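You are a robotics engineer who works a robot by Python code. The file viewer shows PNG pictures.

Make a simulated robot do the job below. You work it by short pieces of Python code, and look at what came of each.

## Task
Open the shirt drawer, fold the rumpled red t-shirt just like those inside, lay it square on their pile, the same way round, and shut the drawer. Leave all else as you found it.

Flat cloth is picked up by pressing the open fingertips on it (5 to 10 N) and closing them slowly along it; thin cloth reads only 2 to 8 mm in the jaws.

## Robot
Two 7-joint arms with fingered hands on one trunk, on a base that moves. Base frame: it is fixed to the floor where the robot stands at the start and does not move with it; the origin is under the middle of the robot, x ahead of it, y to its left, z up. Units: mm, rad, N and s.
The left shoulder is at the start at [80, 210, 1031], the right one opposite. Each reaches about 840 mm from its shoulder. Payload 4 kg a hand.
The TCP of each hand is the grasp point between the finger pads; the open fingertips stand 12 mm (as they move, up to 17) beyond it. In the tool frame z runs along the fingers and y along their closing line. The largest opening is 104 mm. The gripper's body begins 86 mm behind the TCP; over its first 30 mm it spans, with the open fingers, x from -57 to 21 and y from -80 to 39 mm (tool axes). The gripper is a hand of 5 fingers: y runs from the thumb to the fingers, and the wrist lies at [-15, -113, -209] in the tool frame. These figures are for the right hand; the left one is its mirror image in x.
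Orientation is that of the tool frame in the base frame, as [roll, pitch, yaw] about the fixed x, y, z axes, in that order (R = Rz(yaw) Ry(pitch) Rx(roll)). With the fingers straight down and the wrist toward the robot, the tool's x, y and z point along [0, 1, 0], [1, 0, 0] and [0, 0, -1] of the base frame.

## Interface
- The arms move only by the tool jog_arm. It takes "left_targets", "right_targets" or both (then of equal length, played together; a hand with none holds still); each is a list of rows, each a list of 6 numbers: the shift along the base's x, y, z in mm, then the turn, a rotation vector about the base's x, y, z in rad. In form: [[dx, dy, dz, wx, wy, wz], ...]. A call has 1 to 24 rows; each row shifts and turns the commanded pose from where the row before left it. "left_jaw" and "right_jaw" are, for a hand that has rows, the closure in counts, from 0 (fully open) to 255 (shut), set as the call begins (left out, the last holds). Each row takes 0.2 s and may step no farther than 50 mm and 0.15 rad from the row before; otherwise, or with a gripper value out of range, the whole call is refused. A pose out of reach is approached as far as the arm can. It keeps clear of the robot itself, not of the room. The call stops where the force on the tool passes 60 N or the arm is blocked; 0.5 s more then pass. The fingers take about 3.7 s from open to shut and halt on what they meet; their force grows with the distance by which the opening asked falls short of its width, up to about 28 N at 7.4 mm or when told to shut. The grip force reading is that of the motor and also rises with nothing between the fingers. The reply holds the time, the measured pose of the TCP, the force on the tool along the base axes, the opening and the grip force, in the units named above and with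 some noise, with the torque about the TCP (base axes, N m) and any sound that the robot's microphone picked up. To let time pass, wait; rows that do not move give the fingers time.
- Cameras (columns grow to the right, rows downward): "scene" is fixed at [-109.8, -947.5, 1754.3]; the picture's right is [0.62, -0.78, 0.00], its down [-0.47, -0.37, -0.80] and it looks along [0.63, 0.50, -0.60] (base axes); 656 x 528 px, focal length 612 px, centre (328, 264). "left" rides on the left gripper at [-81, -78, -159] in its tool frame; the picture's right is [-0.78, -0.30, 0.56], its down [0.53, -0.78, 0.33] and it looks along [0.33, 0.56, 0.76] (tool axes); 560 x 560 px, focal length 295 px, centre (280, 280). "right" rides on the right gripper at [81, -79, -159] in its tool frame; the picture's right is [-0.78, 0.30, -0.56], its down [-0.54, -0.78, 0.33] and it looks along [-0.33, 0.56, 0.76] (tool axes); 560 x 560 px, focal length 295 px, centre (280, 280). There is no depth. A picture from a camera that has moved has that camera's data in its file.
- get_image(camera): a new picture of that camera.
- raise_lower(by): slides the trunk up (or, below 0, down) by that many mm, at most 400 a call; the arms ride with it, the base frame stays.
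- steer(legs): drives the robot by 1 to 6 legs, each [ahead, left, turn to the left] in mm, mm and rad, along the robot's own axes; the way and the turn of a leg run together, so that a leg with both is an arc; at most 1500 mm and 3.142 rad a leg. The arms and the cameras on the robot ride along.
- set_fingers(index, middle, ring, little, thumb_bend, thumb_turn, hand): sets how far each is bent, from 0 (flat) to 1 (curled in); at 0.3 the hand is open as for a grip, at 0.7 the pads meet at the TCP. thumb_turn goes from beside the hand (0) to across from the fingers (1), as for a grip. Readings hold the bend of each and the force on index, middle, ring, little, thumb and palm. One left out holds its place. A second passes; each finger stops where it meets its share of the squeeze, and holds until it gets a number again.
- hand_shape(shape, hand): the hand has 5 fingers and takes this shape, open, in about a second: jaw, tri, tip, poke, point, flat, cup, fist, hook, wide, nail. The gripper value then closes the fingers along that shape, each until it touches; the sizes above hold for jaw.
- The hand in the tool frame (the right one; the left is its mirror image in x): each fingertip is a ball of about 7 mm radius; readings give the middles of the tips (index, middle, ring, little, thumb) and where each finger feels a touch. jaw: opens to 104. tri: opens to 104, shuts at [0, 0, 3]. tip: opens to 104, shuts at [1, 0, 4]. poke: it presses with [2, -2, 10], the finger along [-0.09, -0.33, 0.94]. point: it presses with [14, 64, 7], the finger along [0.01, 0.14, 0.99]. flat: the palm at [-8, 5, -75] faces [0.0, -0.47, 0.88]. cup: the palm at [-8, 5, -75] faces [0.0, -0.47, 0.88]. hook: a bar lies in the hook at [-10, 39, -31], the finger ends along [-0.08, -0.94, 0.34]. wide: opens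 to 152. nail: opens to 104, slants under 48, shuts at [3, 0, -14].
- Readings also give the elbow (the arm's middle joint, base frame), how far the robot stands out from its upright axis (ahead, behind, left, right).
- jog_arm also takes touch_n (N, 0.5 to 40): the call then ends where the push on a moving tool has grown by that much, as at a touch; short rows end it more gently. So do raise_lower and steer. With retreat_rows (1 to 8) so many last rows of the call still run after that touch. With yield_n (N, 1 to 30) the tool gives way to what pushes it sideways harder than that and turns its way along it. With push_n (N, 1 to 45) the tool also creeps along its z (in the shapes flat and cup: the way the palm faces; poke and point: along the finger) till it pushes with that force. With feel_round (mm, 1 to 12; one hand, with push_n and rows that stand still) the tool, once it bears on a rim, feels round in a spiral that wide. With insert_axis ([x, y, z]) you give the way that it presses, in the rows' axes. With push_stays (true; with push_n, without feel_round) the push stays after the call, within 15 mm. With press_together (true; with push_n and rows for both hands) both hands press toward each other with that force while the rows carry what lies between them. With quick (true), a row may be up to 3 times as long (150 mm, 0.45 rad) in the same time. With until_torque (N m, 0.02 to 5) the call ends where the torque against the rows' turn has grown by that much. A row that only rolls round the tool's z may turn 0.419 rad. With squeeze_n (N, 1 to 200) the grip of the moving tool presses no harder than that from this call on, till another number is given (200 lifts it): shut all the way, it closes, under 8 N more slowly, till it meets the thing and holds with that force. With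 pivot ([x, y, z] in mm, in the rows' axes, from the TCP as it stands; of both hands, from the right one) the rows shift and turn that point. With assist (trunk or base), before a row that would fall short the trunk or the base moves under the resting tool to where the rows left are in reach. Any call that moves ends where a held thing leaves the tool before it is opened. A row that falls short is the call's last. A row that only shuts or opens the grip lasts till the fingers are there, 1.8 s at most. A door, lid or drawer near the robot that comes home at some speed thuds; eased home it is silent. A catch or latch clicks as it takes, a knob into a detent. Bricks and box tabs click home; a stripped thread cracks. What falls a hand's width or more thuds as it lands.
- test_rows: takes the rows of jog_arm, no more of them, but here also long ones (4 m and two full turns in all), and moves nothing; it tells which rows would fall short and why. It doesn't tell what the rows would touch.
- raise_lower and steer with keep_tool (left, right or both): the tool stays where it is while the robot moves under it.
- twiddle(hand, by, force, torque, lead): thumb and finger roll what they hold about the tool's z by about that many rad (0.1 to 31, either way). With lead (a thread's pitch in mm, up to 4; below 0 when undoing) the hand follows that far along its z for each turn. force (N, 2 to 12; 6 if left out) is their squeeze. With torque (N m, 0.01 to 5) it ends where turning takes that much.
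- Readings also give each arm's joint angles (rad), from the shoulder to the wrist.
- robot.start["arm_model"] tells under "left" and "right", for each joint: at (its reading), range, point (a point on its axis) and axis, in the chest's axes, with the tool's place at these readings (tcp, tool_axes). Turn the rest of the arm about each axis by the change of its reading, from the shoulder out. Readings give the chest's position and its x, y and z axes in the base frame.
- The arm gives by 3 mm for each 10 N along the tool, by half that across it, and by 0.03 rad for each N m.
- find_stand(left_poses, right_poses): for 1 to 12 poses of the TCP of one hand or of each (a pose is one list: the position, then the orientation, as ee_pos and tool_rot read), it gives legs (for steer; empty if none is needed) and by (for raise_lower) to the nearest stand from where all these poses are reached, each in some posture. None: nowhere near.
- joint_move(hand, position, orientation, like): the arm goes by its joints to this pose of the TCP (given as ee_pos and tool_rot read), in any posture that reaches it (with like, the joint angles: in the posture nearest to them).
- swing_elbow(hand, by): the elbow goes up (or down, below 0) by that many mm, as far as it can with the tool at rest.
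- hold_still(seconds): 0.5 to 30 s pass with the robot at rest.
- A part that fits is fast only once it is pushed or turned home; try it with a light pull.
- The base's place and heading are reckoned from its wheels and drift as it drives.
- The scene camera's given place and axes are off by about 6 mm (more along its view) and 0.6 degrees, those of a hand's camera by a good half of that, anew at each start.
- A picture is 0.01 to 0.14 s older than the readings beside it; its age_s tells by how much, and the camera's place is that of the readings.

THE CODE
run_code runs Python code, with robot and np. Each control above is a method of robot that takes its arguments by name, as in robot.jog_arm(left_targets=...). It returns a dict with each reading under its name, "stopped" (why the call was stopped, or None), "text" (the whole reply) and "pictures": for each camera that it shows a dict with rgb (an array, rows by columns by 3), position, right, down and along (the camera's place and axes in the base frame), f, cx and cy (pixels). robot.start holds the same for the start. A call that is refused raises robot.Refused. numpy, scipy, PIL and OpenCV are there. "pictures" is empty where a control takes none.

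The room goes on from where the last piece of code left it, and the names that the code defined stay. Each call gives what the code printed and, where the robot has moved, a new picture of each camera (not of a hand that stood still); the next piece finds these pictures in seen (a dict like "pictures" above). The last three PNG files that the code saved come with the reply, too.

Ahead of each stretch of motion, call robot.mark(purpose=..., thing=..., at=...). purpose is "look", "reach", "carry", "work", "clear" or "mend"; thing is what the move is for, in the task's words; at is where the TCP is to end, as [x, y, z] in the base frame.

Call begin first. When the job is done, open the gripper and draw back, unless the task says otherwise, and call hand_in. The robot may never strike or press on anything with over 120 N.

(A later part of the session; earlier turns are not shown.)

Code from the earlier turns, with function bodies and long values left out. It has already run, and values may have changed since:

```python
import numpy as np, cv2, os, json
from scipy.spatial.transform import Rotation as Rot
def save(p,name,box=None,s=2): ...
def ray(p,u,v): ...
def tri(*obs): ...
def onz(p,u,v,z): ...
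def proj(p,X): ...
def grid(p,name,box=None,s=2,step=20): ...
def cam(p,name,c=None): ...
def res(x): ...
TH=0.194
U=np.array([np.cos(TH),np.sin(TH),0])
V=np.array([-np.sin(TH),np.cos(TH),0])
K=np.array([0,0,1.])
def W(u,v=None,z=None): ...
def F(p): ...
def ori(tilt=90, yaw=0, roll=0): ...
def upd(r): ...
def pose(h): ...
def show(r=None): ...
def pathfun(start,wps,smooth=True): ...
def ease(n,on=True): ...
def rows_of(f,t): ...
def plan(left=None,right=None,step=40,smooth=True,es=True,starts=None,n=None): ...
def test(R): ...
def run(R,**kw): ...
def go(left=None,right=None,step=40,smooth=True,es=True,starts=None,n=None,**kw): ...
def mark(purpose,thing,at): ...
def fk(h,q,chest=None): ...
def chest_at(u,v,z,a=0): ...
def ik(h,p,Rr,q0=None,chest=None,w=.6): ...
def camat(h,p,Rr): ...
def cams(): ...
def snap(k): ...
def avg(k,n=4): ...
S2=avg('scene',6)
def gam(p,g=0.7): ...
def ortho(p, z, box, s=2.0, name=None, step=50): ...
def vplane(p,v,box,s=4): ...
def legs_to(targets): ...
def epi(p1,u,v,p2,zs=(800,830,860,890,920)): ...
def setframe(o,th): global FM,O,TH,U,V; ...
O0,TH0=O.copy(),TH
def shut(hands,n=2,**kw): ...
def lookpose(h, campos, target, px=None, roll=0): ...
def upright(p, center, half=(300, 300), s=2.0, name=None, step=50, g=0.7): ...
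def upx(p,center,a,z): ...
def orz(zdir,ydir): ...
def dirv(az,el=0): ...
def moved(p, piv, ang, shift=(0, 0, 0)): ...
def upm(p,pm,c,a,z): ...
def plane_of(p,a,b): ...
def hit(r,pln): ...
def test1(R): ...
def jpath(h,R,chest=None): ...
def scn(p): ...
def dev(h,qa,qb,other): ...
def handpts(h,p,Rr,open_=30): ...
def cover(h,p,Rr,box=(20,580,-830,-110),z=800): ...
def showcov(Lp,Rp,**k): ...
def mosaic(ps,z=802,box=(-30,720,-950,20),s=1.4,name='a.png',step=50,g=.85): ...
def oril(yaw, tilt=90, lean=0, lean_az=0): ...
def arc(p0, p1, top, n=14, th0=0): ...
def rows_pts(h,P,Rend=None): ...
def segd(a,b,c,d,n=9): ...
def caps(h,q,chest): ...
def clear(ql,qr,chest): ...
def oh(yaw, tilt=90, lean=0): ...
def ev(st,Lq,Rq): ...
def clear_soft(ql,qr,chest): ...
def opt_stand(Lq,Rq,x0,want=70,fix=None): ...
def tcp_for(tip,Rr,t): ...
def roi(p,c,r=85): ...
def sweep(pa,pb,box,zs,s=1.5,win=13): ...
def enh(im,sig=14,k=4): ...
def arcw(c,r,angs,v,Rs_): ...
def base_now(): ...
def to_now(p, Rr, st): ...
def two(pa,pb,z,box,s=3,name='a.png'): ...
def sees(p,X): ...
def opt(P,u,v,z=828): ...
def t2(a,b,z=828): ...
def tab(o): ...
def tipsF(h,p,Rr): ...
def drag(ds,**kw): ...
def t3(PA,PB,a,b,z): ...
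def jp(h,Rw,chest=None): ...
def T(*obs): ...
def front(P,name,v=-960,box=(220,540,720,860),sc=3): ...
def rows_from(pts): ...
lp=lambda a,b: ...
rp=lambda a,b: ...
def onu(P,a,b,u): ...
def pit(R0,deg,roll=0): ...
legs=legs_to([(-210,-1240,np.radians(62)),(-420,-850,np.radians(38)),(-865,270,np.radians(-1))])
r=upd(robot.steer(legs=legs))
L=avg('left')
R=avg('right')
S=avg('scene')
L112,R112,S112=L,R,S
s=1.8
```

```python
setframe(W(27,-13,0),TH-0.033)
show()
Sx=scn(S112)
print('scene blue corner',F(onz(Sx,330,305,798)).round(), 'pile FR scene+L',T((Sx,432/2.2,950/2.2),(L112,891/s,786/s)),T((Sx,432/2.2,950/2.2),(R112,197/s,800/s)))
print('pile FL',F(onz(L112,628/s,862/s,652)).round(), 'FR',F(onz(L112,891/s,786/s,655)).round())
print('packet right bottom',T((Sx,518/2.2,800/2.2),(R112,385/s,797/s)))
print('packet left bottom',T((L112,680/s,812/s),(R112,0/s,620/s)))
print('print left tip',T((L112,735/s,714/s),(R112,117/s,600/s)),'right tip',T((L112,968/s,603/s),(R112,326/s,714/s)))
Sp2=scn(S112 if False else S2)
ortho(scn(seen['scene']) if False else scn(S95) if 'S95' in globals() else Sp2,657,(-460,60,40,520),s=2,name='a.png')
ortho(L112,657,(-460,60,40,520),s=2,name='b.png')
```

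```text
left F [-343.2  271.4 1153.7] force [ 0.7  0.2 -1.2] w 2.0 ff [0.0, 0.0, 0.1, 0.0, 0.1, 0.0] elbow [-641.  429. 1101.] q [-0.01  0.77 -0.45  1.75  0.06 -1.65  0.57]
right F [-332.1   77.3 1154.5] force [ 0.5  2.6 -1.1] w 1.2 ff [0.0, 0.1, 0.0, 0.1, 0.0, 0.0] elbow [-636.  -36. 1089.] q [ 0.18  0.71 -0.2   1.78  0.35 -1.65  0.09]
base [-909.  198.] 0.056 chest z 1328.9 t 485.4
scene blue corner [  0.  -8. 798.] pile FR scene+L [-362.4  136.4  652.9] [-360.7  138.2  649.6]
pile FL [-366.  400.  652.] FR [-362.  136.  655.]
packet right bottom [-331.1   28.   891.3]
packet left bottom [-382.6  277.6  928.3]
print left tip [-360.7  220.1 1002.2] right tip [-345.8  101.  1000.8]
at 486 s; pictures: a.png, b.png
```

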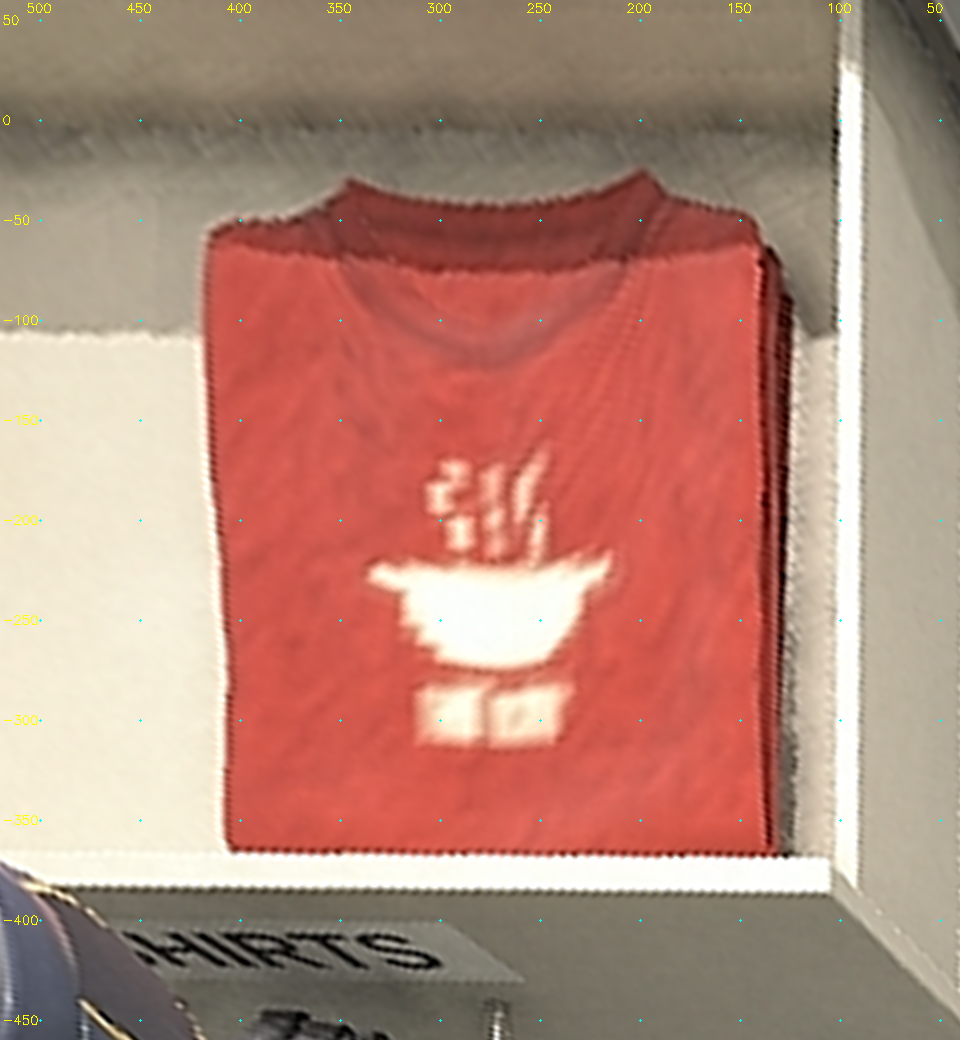

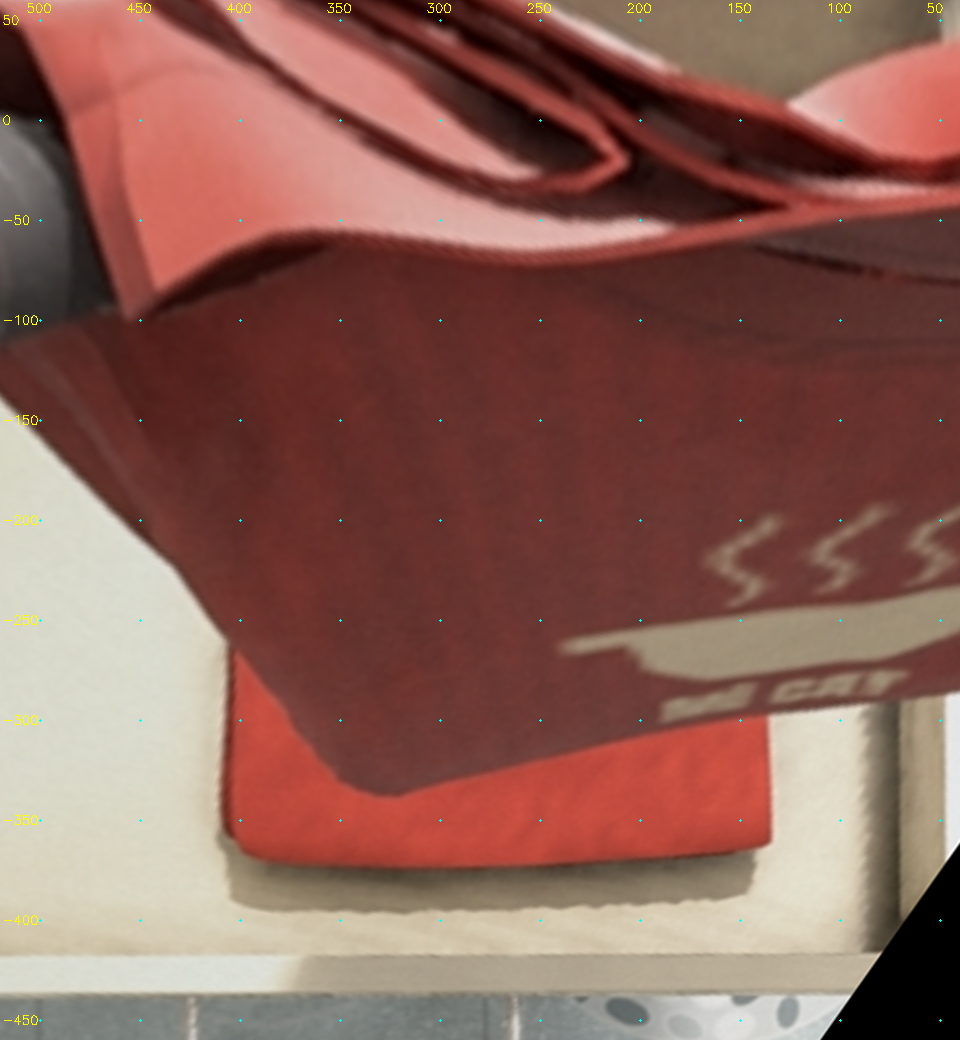

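```python
pl1,Rl1=pose('left'); pr1,Rr1=pose('right')
def yw(R0,deg): return Rot.from_rotvec(np.radians(deg)*K)*R0
def pu(R0,deg): return Rot.from_rotvec(np.radians(deg)*V)*R0   # pitch down, robot facing +u
RlA,RrA=yw(Rl1,-4),yw(Rr1,-6)
for Rx in (RlA,RrA,pu(RlA,8),pu(RrA,8)): print((Rx.as_matrix().T@np.array([U,V,K]).T).round(2).tolist())
Rw=plan(left=[(W(-366,377,1159),RlA)],right=[(W(-373,183,1149),RrA)],n=9)
print(test1(Rw))
ev((-909,198,1329,3.2),((-366,377,1159),RlA),((-373,183,1149),RrA))
ev((-909,198,1135,3.2),((-225,372,830),pu(RlA,4)),((-237,178,825),pu(RrA,4)))
for st in [(-790,240,1135,1),(-770,250,1135,0)]:
    ev(st,((-225,372,830),pu(RlA,4)),((-237,178,825),pu(RrA,4)))
    ev(st,((-72,367,690),pu(RlA,8)),((-86,173,690),pu(RrA,8)))
    ev(st,((-50,367,720),pu(RlA,8)),((-60,173,720),pu(RrA,8)))
```

```text
[[0.02, 0.99, -0.15], [0.98, 0.0, 0.18], [0.17, -0.15, -0.97]]
[[-0.13, 0.98, 0.15], [0.98, 0.11, 0.18], [0.16, 0.17, -0.97]]
[[0.0, 0.99, -0.15], [1.0, 0.0, 0.04], [0.04, -0.15, -0.99]]
[[-0.11, 0.98, 0.16], [0.99, 0.11, 0.04], [0.02, 0.17, -0.99]]
every row is in reach
(-909, 198, 1329, 3.2) L [ 0.24  0.71 -0.33  1.85  0.29 -1.67  0.26] 0.0 R [-0.07  0.68 -0.35  1.84  0.05 -1.67  0.45] 0.0 clr (44, 'cam', 'cam') elb [-672.  471. 1089.] [-645.    8. 1085.]
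(-909, 198, 1135, 3.2) L [ 0.14  0.83 -0.36  1.07  0.31 -1.09  0.17] 0.0 R [-0.06  0.77 -0.28  1.13  0.13 -1.11  0.33] 0.0 clr (45, 'cam', 'cam') elb [-639.  459.  919.] [-624.    9.  907.]
(-790, 240, 1135, 1) L [ 0.2   0.46 -0.41  1.66  0.15 -1.31  0.29] 0.0 R [ 0.02  0.42 -0.32  1.67  0.1  -1.31  0.29] 0.0 clr (45, 'cam', 'cam') elb [-604.  484.  858.] [-602.   24.  854.]
(-790, 240, 1135, 1) L [-0.01  0.93 -0.33  0.42  0.33 -0.64  0.15] 0.0 R [-0.07  0.87 -0.24  0.52  0.28 -0.69  0.1 ] 0.0 clr (45, 'cam', 'cam') elb [-486.  458.  942.] [-492.   46.  927.]
(-790, 240, 1135, 1) L [-0.04  1.05 -0.29  0.31  0.34 -0.65  0.12] 0.0 R [-0.09  1.   -0.22  0.39  0.31 -0.69  0.07] 0.0 clr (44, 'cam', 'cam') elb [-465.  451.  969.] [-468.   52.  956.]
(-770, 250, 1135, 0) L [ 0.2   0.39 -0.41  1.75  0.11 -1.34  0.3 ] 0.0 R [ 0.03  0.37 -0.33  1.74  0.1  -1.33  0.27] 0.0 clr (45, 'cam', 'cam') elb [-598.  487.  851.] [-600.   30.  849.]
(-770, 250, 1135, 0) L [ 0.04  0.82 -0.38  0.63  0.28 -0.72  0.24] 0.0 R [-0.06  0.78 -0.25  0.67  0.27 -0.75  0.11] 0.0 clr (45, 'cam', 'cam') elb [-486.  475.  917.] [-494.   46.  909.]
(-770, 250, 1135, 0) L [ 0.01  0.91 -0.35  0.56  0.29 -0.75  0.22] 0.0 R [-0.07  0.9  -0.24  0.57  0.29 -0.76  0.09] 0.0 clr (44, 'cam', 'cam') elb [-466.  470.  938.] [-469.   50.  934.]
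at 486 s; pictures: scene
```

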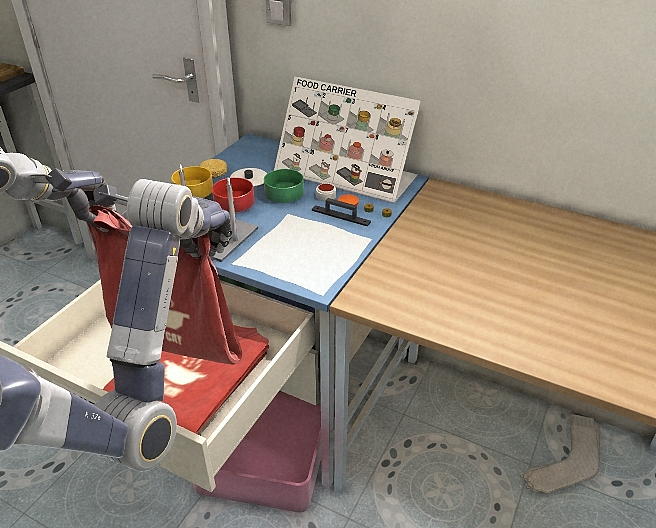

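```python
mark('carry','folded red t-shirt onto the pile',W(-79,270,685))
r=run(Rw)
r=upd(robot.raise_lower(by=-165)); show(r)
L=avg('left'); R=avg('right'); S=scn(avg('scene')); L113,R113,S113=L,R,S
save(gam(L,0.85),'l.png',s=1.8); save(gam(R,0.85),'r.png',s=1.8); save(S,'s.png',box=(0,180,340,500),s=3)
```

```text
stopped: None
left F [-366.6  375.7  994. ] force [ 0.1 -0.7 -1.4] w 2.0 ff [0.0, 0.1, 0.0, 0.1, 0.1, 0.1] elbow [-668.  470.  922.] q [ 0.25  0.7  -0.34  1.89  0.29 -1.69  0.27]
right F [-374.2  182.   984.3] force [0.5 2.7 0.1] w 1.2 ff [0.0, 0.0, 0.0, 0.1, 0.0, 0.1] elbow [-643.    6.  918.] q [-0.07  0.67 -0.35  1.87  0.05 -1.69  0.46]
base [-909.  198.] 0.056 chest z 1163.9 t 491.3
at 492 s; pictures: scene, right, left, l.png, r.png, s.png
```

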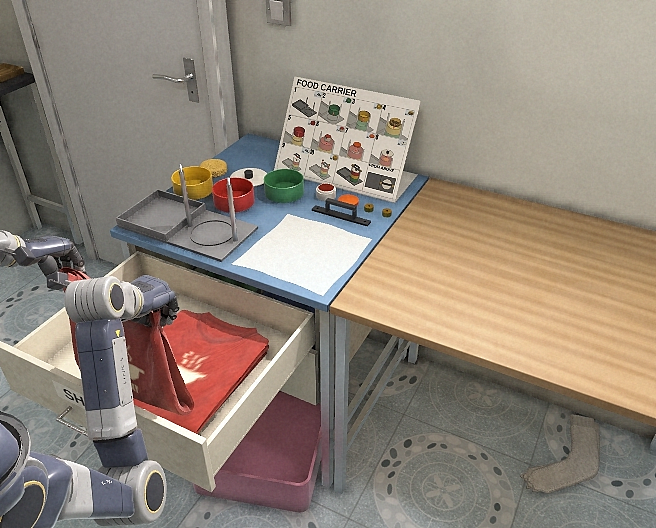

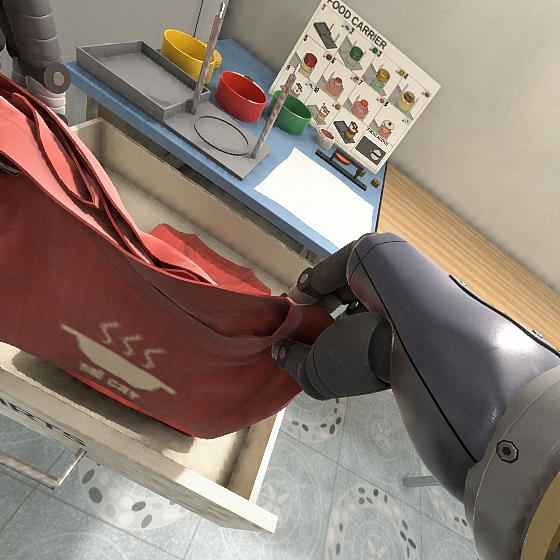

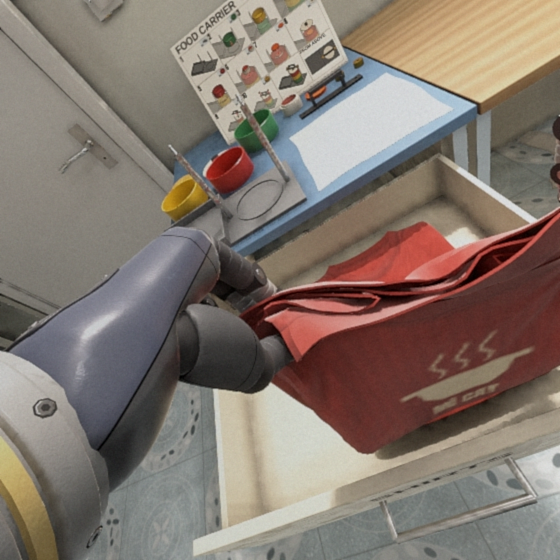

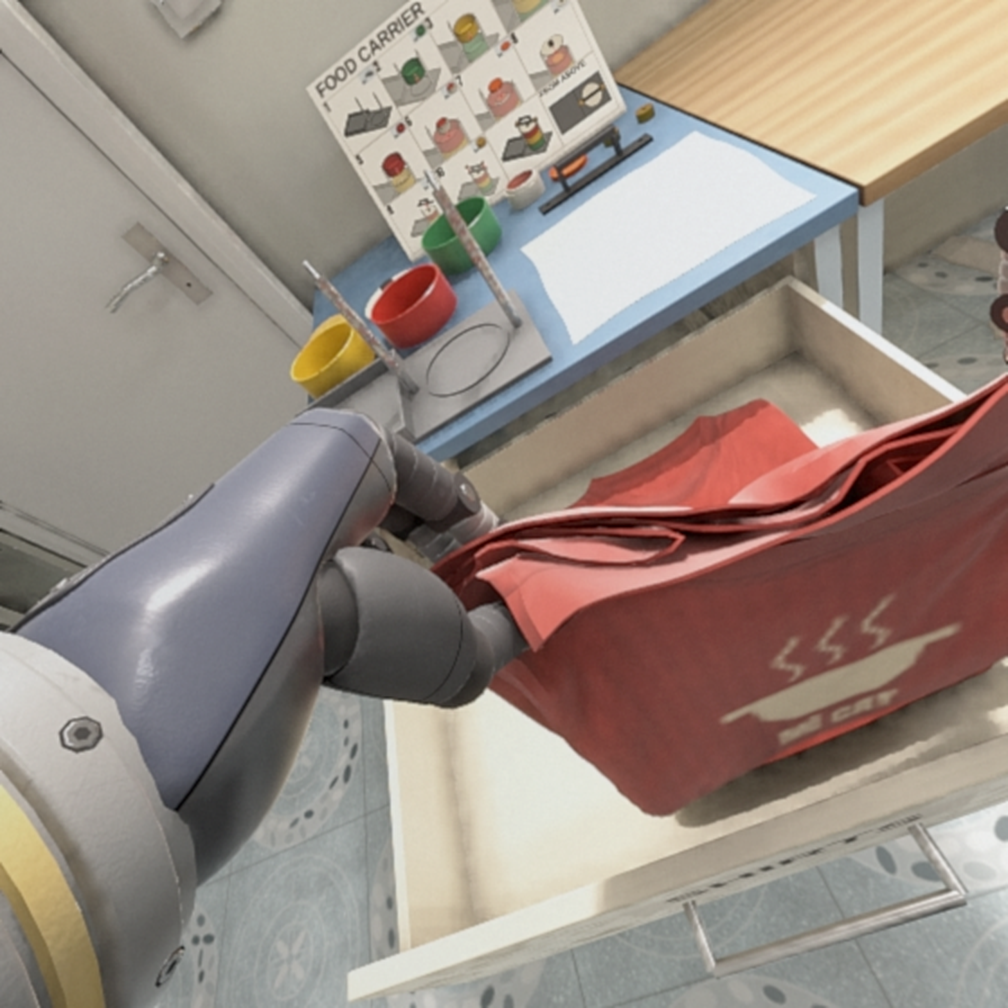

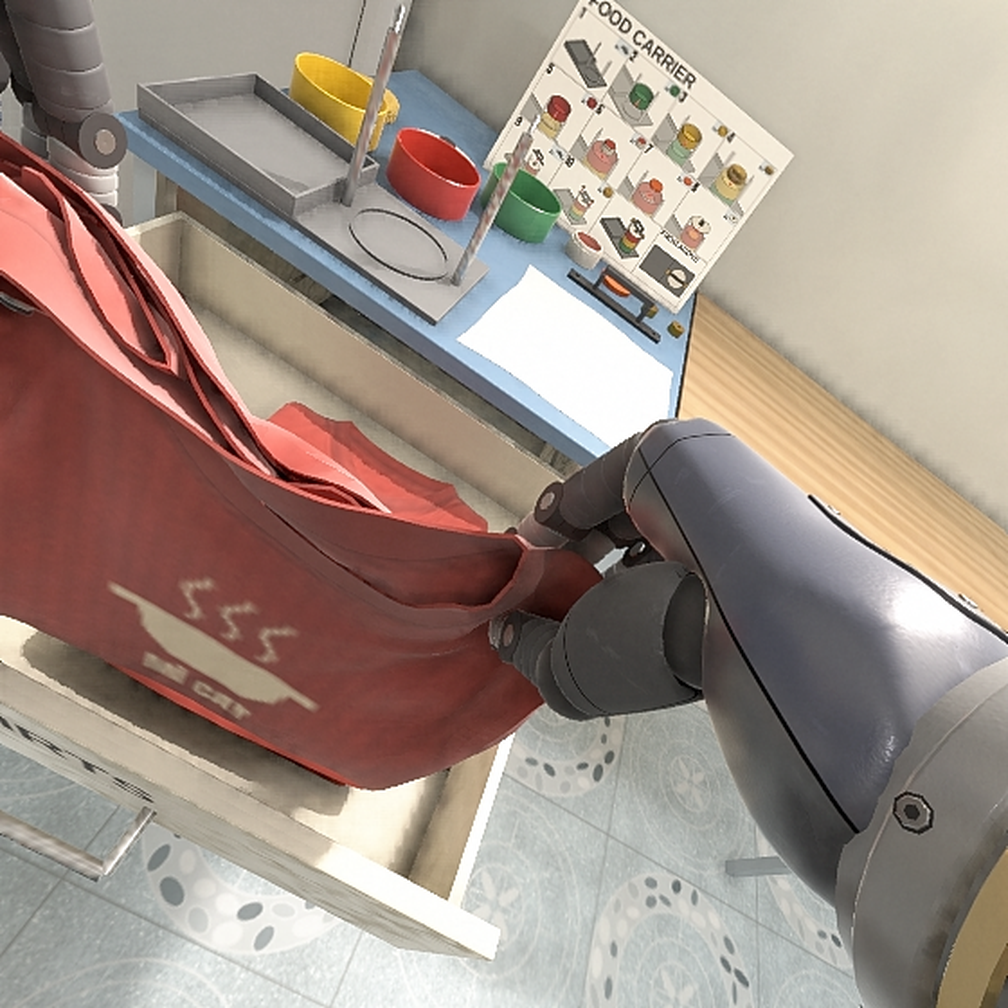

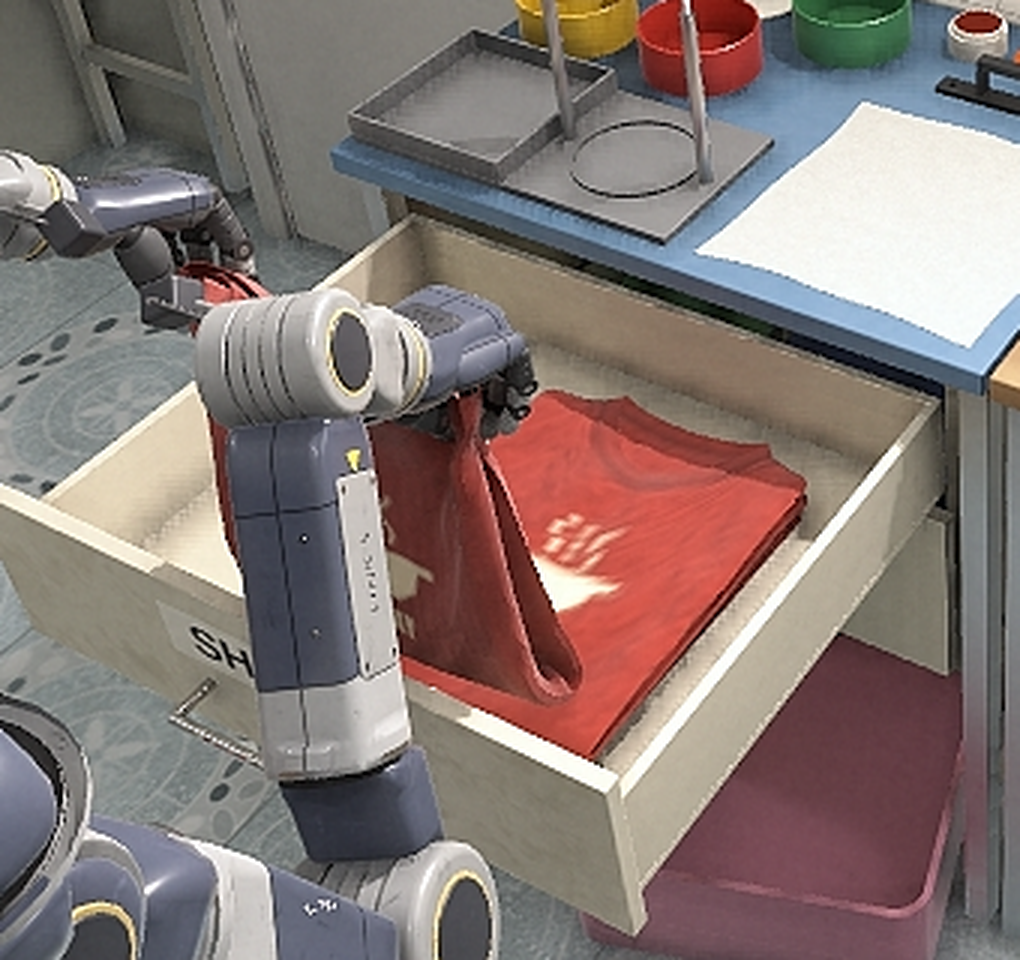

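```python
def onv(P,a,b,v):
    c=F(np.array(P['position'])); X=F(onz(P,a,b,c[2]-100)); d=X-c
    return (c+d*(v-c[1])/d[1]).round(1)
for v in (135,145,155): print('loop bottom',onv(S113,552/3,180+701/3,v),'front',onv(S113,525/3,180+675/3,v),'back',onv(S113,581/3,180+672/3,v))
print('print left tip',T((L113,720/s,720/s),(R113,110/s,585/s)),'right tip',T((L113,961/s,626/s),(R113,318/s,709/s)))
print('pile neck L',T((L113,592/s,480/s),(R113,350/s,421/s)),T((S113,628/3,180+397/3),(R113,350/s,421/s)),F(onz(R113,350/s,421/s,655)).round())
print('pile neck R',T((L113,697/s,417/s),(R113,455/s,487/s)),T((S113,767/3,180+444/3),(L113,697/s,417/s)),F(onz(L113,697/s,417/s,655)).round())
print('pile sh R',T((S113,805/3,180+480/3),(L113,765/s,401/s)),'sh L',T((S113,548/3,180+391/3),(R113,290/s,404/s)))
print('blue corner',F(onz(L113,858/s,188/s,798)).round(),'edge',F(onz(L113,420/s,440/s,798)).round(),F(onz(R113,118/s,115/s,798)).round(),F(onz(R113,590/s,447/s,798)).round())
print('drawer back right corner',T((S113,938/3,180+396/3),(L113,790/s,277/s)))
print('right wall',[F(onz(R113,a/s,b/s,745)).round().tolist() for a,b in [(452,905),(503,740)]],[F(onz(L113,a/s,b/s,745)).round().tolist() for a,b in [(790,285),(950,402)]])
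```

```text
loop bottom [-387.3  135.   742.1] front [-406.   135.   789.8] back [-355.6  135.   738.4]
loop bottom [-378.   145.   726.2] front [-397.   145.   774.7] back [-345.7  145.   722.5]
loop bottom [-368.7  155.   710.3] front [-388.   155.   759.5] back [-335.9  155.   706.5]
print left tip [-384.5  334.8  834. ] right tip [-385.7  212.8  831.7]
pile neck L [-17.9 354.  646.7] [-14.8 354.4 641.9] [-24. 352. 655.]
pile neck R [ 31.9 198.8 601.6] [ -9.2 207.9 640.9] [-19. 211. 655.]
pile sh R [-49.  143.7 656.9] sh L [-52.  415.3 651.3]
blue corner [  7.  -0. 798.] edge [ 30. 503. 798.] [ 11. 685. 798.] [ 16. 103. 798.]
drawer back right corner [ 33.7  57.9 723.2]
right wall [[-419.0, 69.0, 745.0], [-308.0, 71.0, 745.0]] [[-2.0, 78.0, 745.0], [-215.0, 79.0, 745.0]]
at 492 s; pictures: none, as the robot has not moved
```

```python
Rw=plan(left=[(W(-228,375,866),pu(RlA,4))],right=[(W(-238,181,860),pu(RrA,4))],n=9)
print(test1(Rw))
r=upd(robot.raise_lower(by=-52)); show(r)
Sa=scn(avg('scene',2))
Rw=plan(left=[(W(-352,375,928),pu(RlA,0.5)),(W(-228,375,812),pu(RlA,4))],right=[(W(-360,181,919),pu(RrA,0.5)),(W(-238,181,806),pu(RrA,4))],n=11)
r=run(Rw); show(r)
L=avg('left'); R=avg('right'); S=scn(avg('scene')); L114,R114,S114=L,R,S
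save(gam(L,0.85),'l.png',s=1.8); save(gam(R,0.85),'r.png',s=1.8); save(S,'s.png',box=(0,180,340,500),s=3)
```

```text
every row is in reach
stopped: None
left F [-367.1  375.5  942.5] force [ 0.1 -0.5 -1.2] w 2.0 ff [0.1, 0.0, 0.1, 0.1, 0.1, 0.1] elbow [-669.  470.  870.] q [ 0.25  0.7  -0.34  1.89  0.29 -1.69  0.27]
right F [-373.4  182.2  932.1] force [ 1.3  2.8 -0.9] w 1.2 ff [0.0, 0.1, 0.0, 0.0, 0.0, 0.1] elbow [-643.    6.  866.] q [-0.07  0.67 -0.35  1.87  0.05 -1.68  0.46]
base [-909.  198.] 0.056 chest z 1112.5 t 492.8
stopped: None
left F [-227.5  375.3  811.2] force [ 0.9  0.6 -0.7] w 2.0 ff [0.0, 0.1, 0.0, 0.1, 0.1, 0.0] elbow [-640.  459.  889.] q [ 0.16  0.8  -0.34  1.14  0.3  -1.13  0.16]
right F [-238.4  181.1  805.6] force [ 1.6  2.5 -0.2] w 1.2 ff [0.1, 0.0, 0.0, 0.1, 0.0, 0.0] elbow [-624.    7.  881.] q [-0.06  0.76 -0.31  1.18  0.13 -1.14  0.35]
base [-909.  198.] 0.056 chest z 1112.5 t 495.8
at 496 s; pictures: scene, right, left, l.png, r.png, s.png
```

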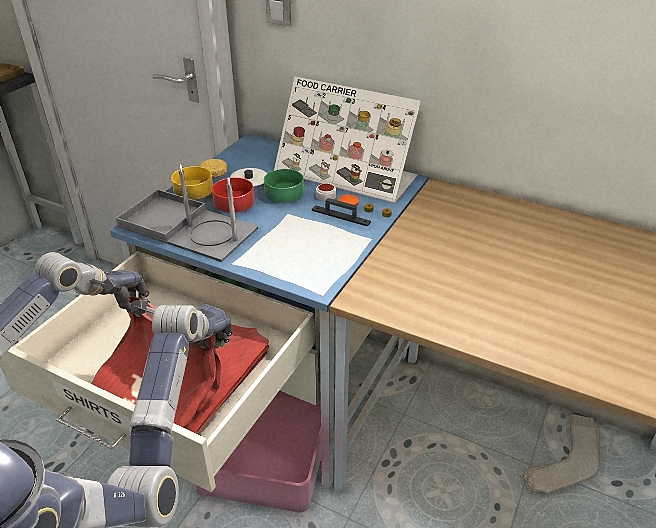

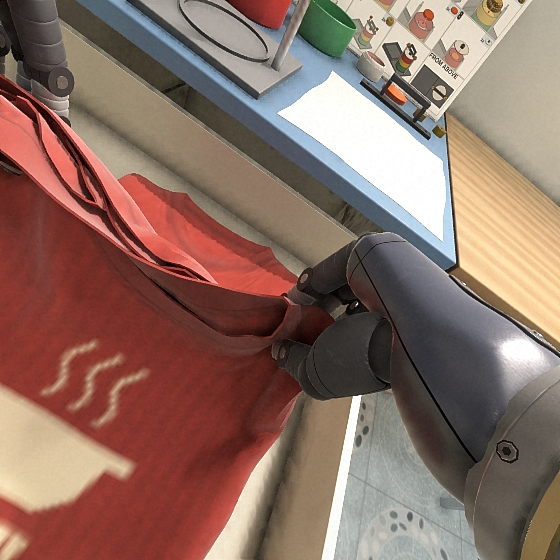

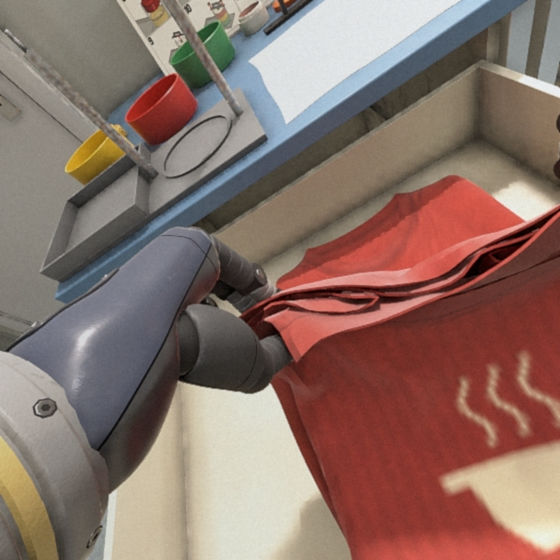

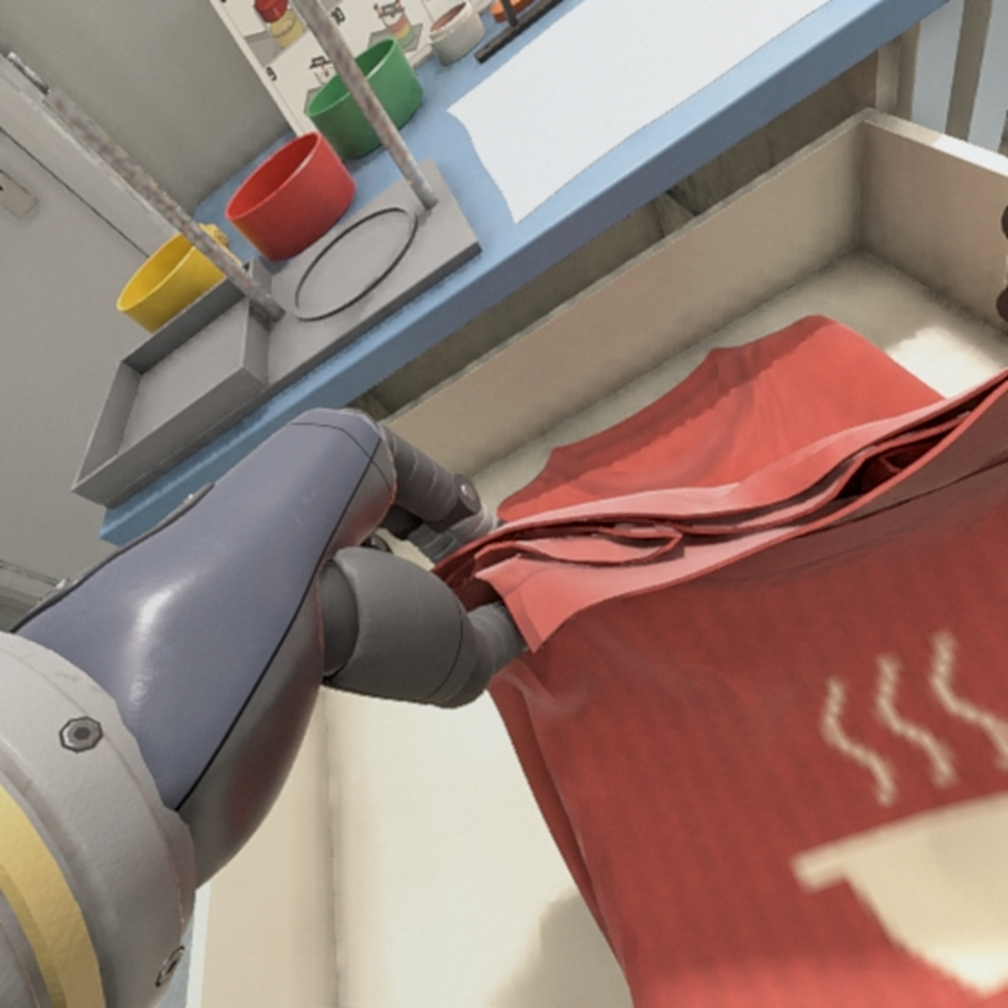

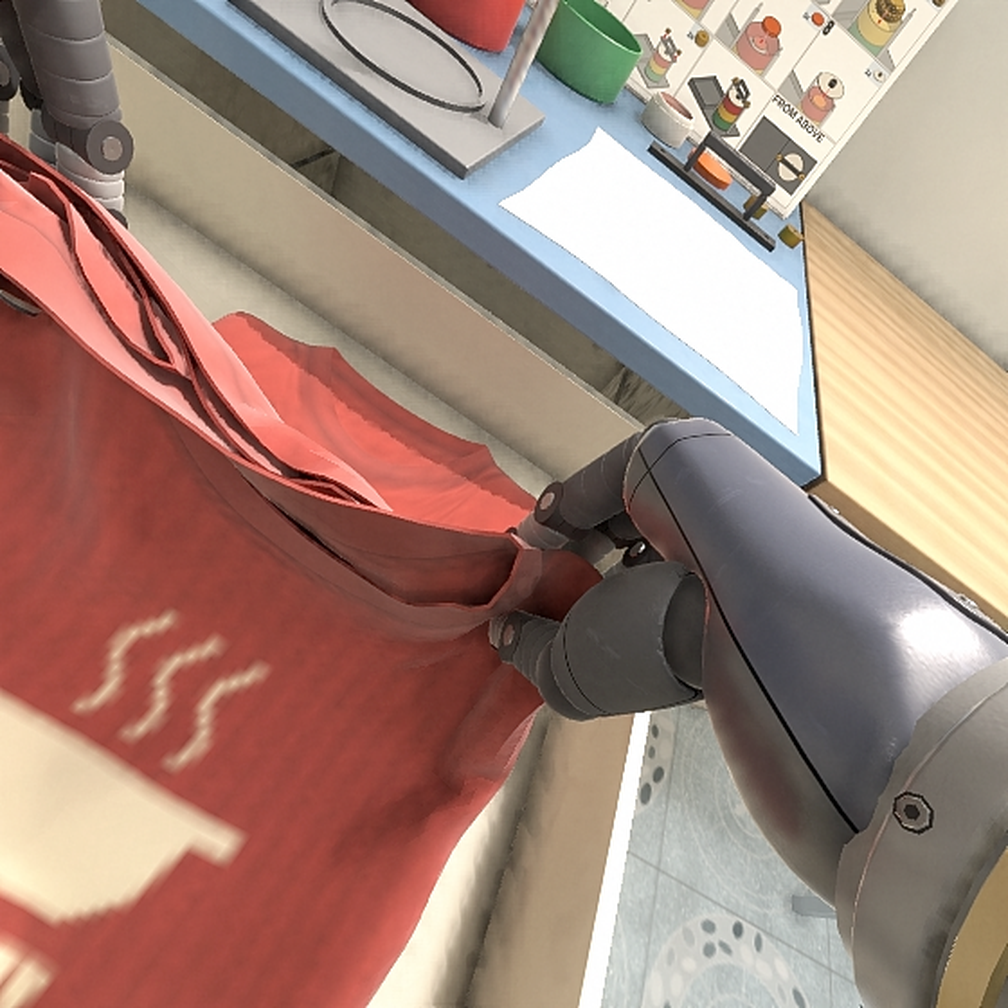

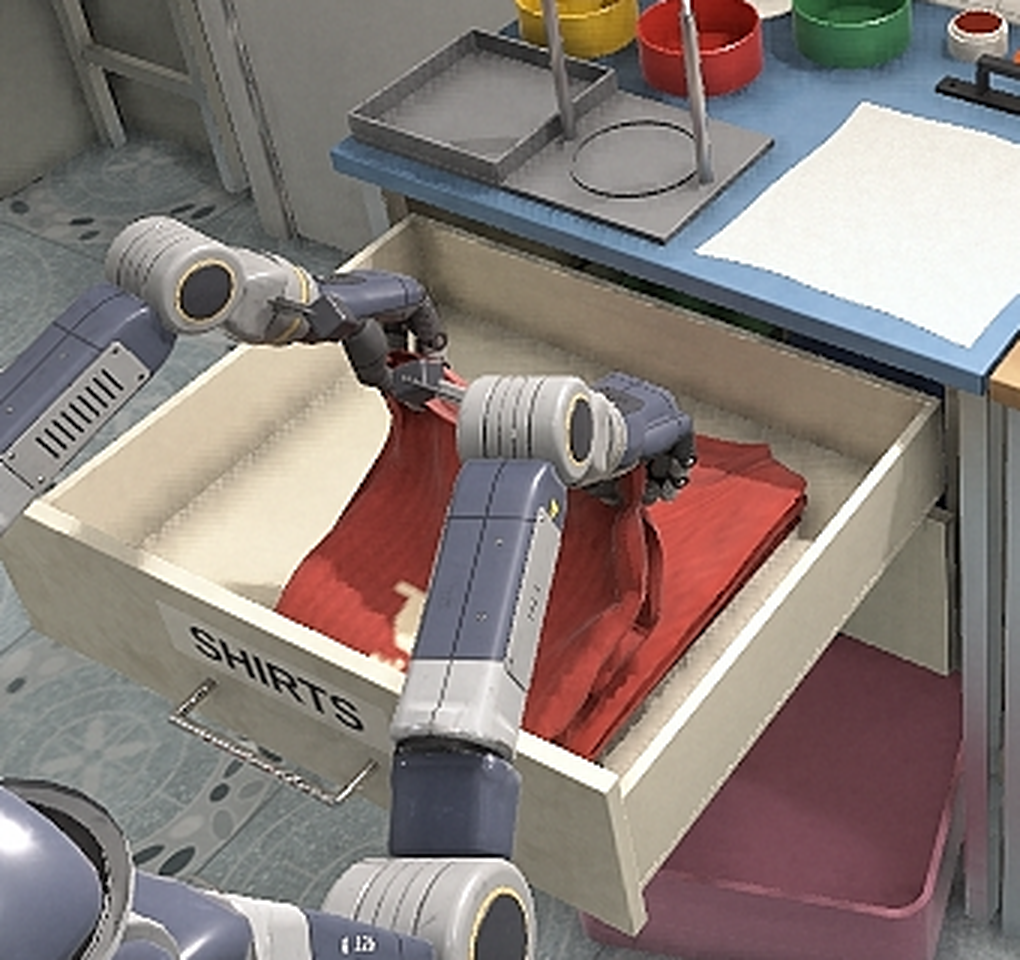

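```python
print('steam mid bottom',T((L114,945/s,780/s),(R114,128/s,735/s)),'steam mid top',T((L114,888/s,658/s),(R114,217/s,640/s)))
print('left tip',T((L114,797/s,868/s),(S114,397/3,180+588/3)))
for z in (675,690): print(z,'right tip',F(onz(R114,240/s,845/s,z)).round(),'left tip',F(onz(L114,797/s,868/s,z)).round(),'text',F(onz(R114,45/s,985/s,z)).round(), 'right edge',F(onz(R114,370/s,1005/s,z)).round(),'left edge',F(onz(L114,630/s,1005/s,z)).round())
for nm,a,b,c in [('neck L',(553,449),(335,349),None),('neck R',(712,350),(485,446),None)]:
    print(nm,T((L114,a[0]/s,a[1]/s),(R114,b[0]/s,b[1]/s)))
print('sh R',F(onz(L114,812/s,316/s,655)).round(),'sh L',F(onz(R114,236/s,312/s,655)).round())
print('table edge',F(onz(R114,818/s,478/s,798)).round(),F(onz(L114,103/s,515/s,798)).round())
print('back wall top',T((L114,865/s,110/s),(S114,938/3,180+396/3)), [F(onz(R114,a/s,b/s,745)).round().tolist() for a,b in [(115,30),(635,420)]])
print('right wall',[F(onz(R114,a/s,b/s,745)).round().tolist() for a,b in [(637,718),(583,1005)]])
```

```text
steam mid bottom [-315.   270.3  708.6] steam mid top [-276.1  264.5  729.3]
left tip [-327.4  333.6  700.2]
675 right tip [-327.  210.  675.] left tip [-325.  333.  675.] text [-384.  242.  675.] right edge [-353.  130.  675.] left edge [-349.  421.  675.]
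690 right tip [-327.  211.  690.] left tip [-325.  332.  690.] text [-382.  242.  690.] right edge [-352.  135.  690.] left edge [-348.  416.  690.]
neck L [-11.8 354.6 639.2]
neck R [ -8.4 206.9 642.5]
sh R [-42. 146. 655.] sh L [-53. 416. 655.]
table edge [  0.   2. 798.] [ 23. 687. 798.]
back wall top [ 34.2  58.3 722.7] [[11.0, 562.0, 745.0], [4.0, 127.0, 745.0]]
right wall [[-213.0, 77.0, 745.0], [-325.0, 78.0, 745.0]]
at 496 s; pictures: none, as the robot has not moved
```

```python
r=upd(robot.steer(legs=legs_to([(-772,222,0.03)]),keep_tool='both')); show(r)
print([ (k,v) for k,v in r.items() if k not in ('pictures','text') and not k.startswith(('left_','right_'))][-3:])
L=avg('left'); R=avg('right'); S=scn(avg('scene')); L115,R115,S115=L,R,S
save(gam(L,0.85),'l.png',s=1.8); save(gam(R,0.85),'r.png',s=1.8); save(S,'s.png',box=(0,180,340,500),s=3)
```

```text
stopped: None
left F [-226.4  373.   811.1] force [-0.6 -0.  -0.8] w 2.0 ff [0.0, 0.0, 0.0, 0.0, 0.0, 0.1] elbow [-604.  461.  827.] q [ 0.23  0.38 -0.36  1.78  0.16 -1.36  0.21]
right F [-238.1  178.3  805.3] force [ 1.4  2.5 -0.3] w 1.2 ff [0.1, 0.1, 0.0, 0.0, 0.1, 0.0] elbow [-592.    9.  826.] q [-0.02  0.37 -0.34  1.76  0.04 -1.35  0.36]
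base [-768.  217.] 0.013 chest z 1112.5 t 499.4
[('stands out', [590.0, 270.0, 290.0, 280.0]), ('chest position', [-13.8, -168.0, 1112.5]), ('chest axes', [[0.9863, 0.165, -0.0025], [-0.165, 0.9863, -0.0004], [0.0024, 0.0008, 1.0]])]
at 500 s; pictures: scene, l.png, r.png, s.png
```

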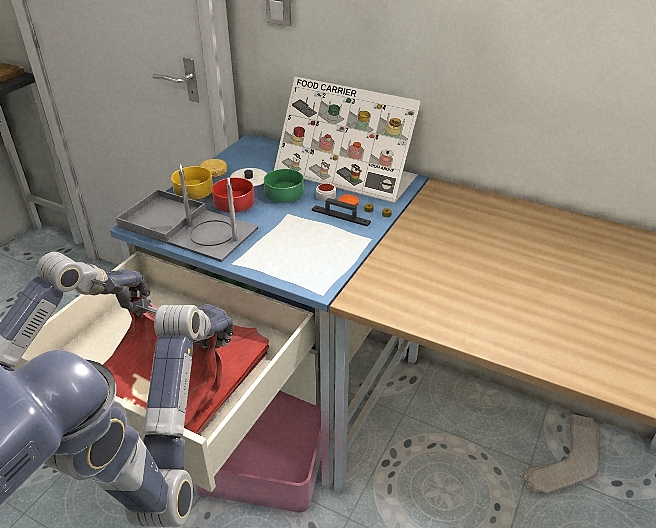

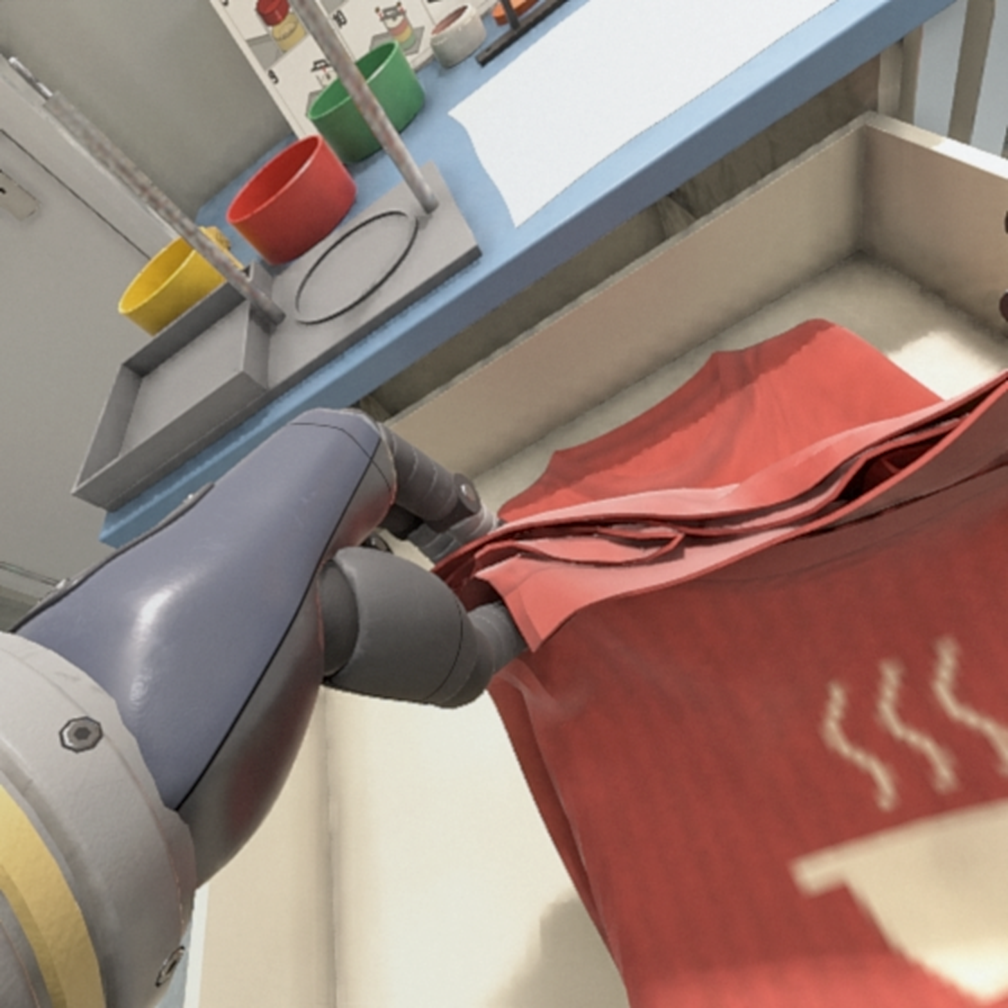

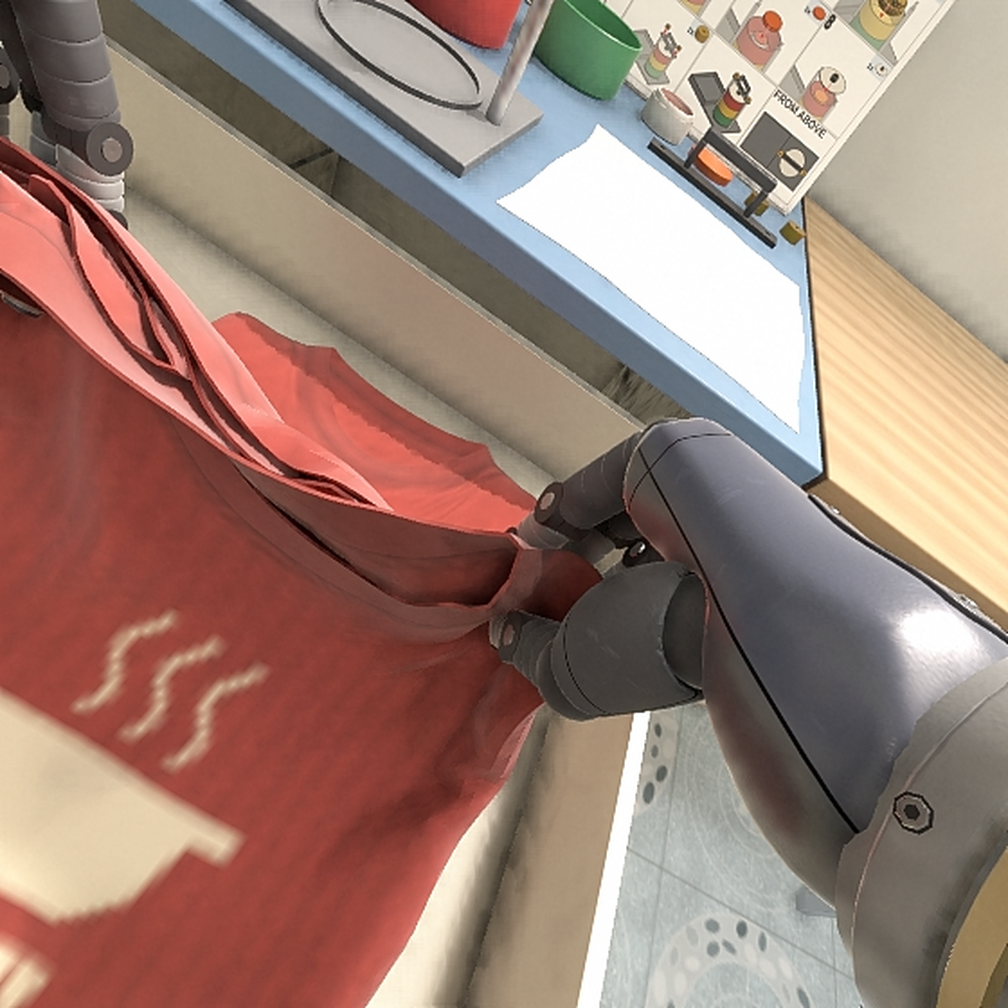

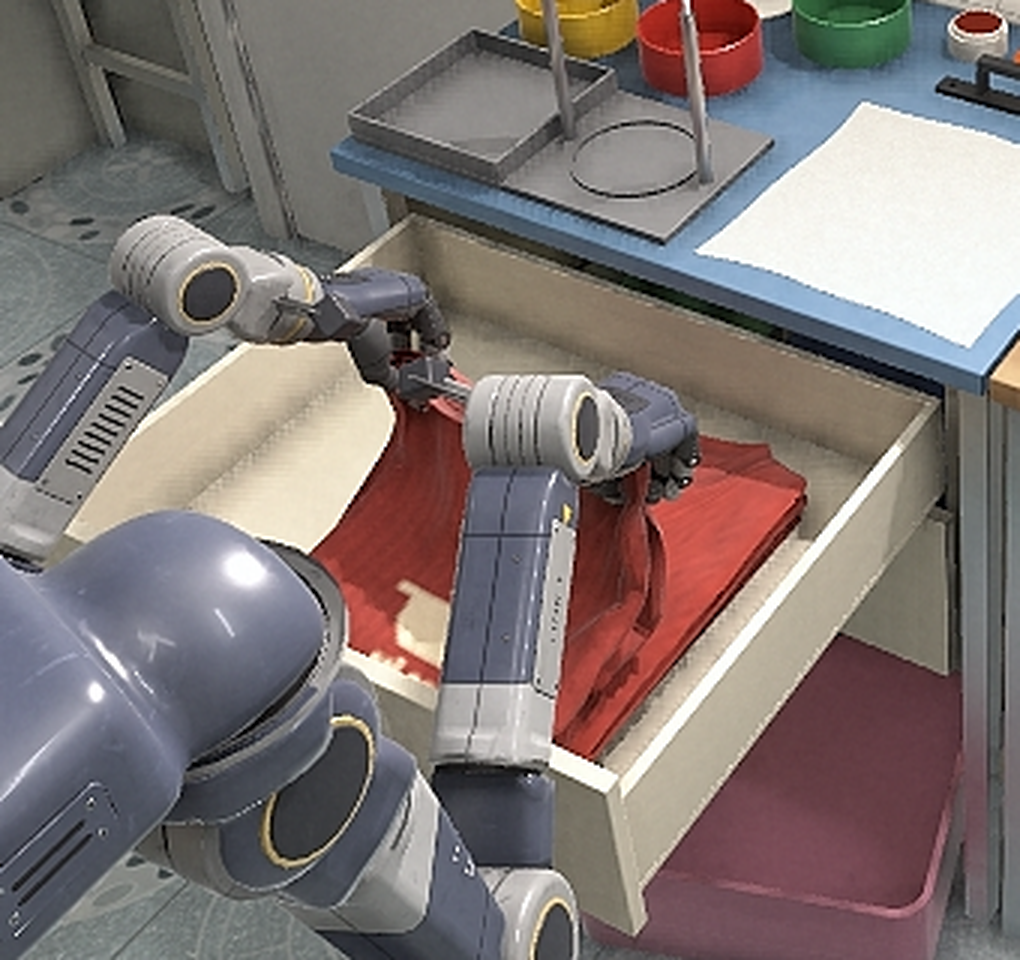

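```python
Rw=plan(left=[(W(-140,373,742),pu(RlA,4)),(W(-76,372,694),pu(RlA,4))],right=[(W(-151,179,739),pu(RrA,4)),(W(-88,178,693),pu(RrA,4))],n=12)
print(test1(Rw))
r=run(Rw); show(r)
L=avg('left'); R=avg('right'); S=scn(avg('scene')); L116,R116,S116=L,R,S
save(gam(L,0.85),'l.png',s=1.8); save(gam(R,0.85),'r.png',s=1.8); save(S,'s.png',box=(0,180,340,500),s=3)
```

```text
every row is in reach
stopped: None
left F [-77.2 371.2 694.6] force [-1.6 -0.5  1.3] w 2.0 ff [0.0, 0.0, 0.1, 0.0, 0.0, 0.0] elbow [-511.  460.  875.] q [ 0.1   0.72 -0.33  0.86  0.26 -0.78  0.16]
right F [-88.7 178.2 694.2] force [-0.2  2.   1.5] w 0.8 ff [0.0, 0.0, 0.0, 0.0, 0.1, 0.0] elbow [-504.   21.  872.] q [-0.06  0.7  -0.3   0.87  0.17 -0.79  0.26]
base [-768.  217.] 0.013 chest z 1112.6 t 502.5
at 504 s; pictures: scene, right, left, l.png, r.png, s.png
```

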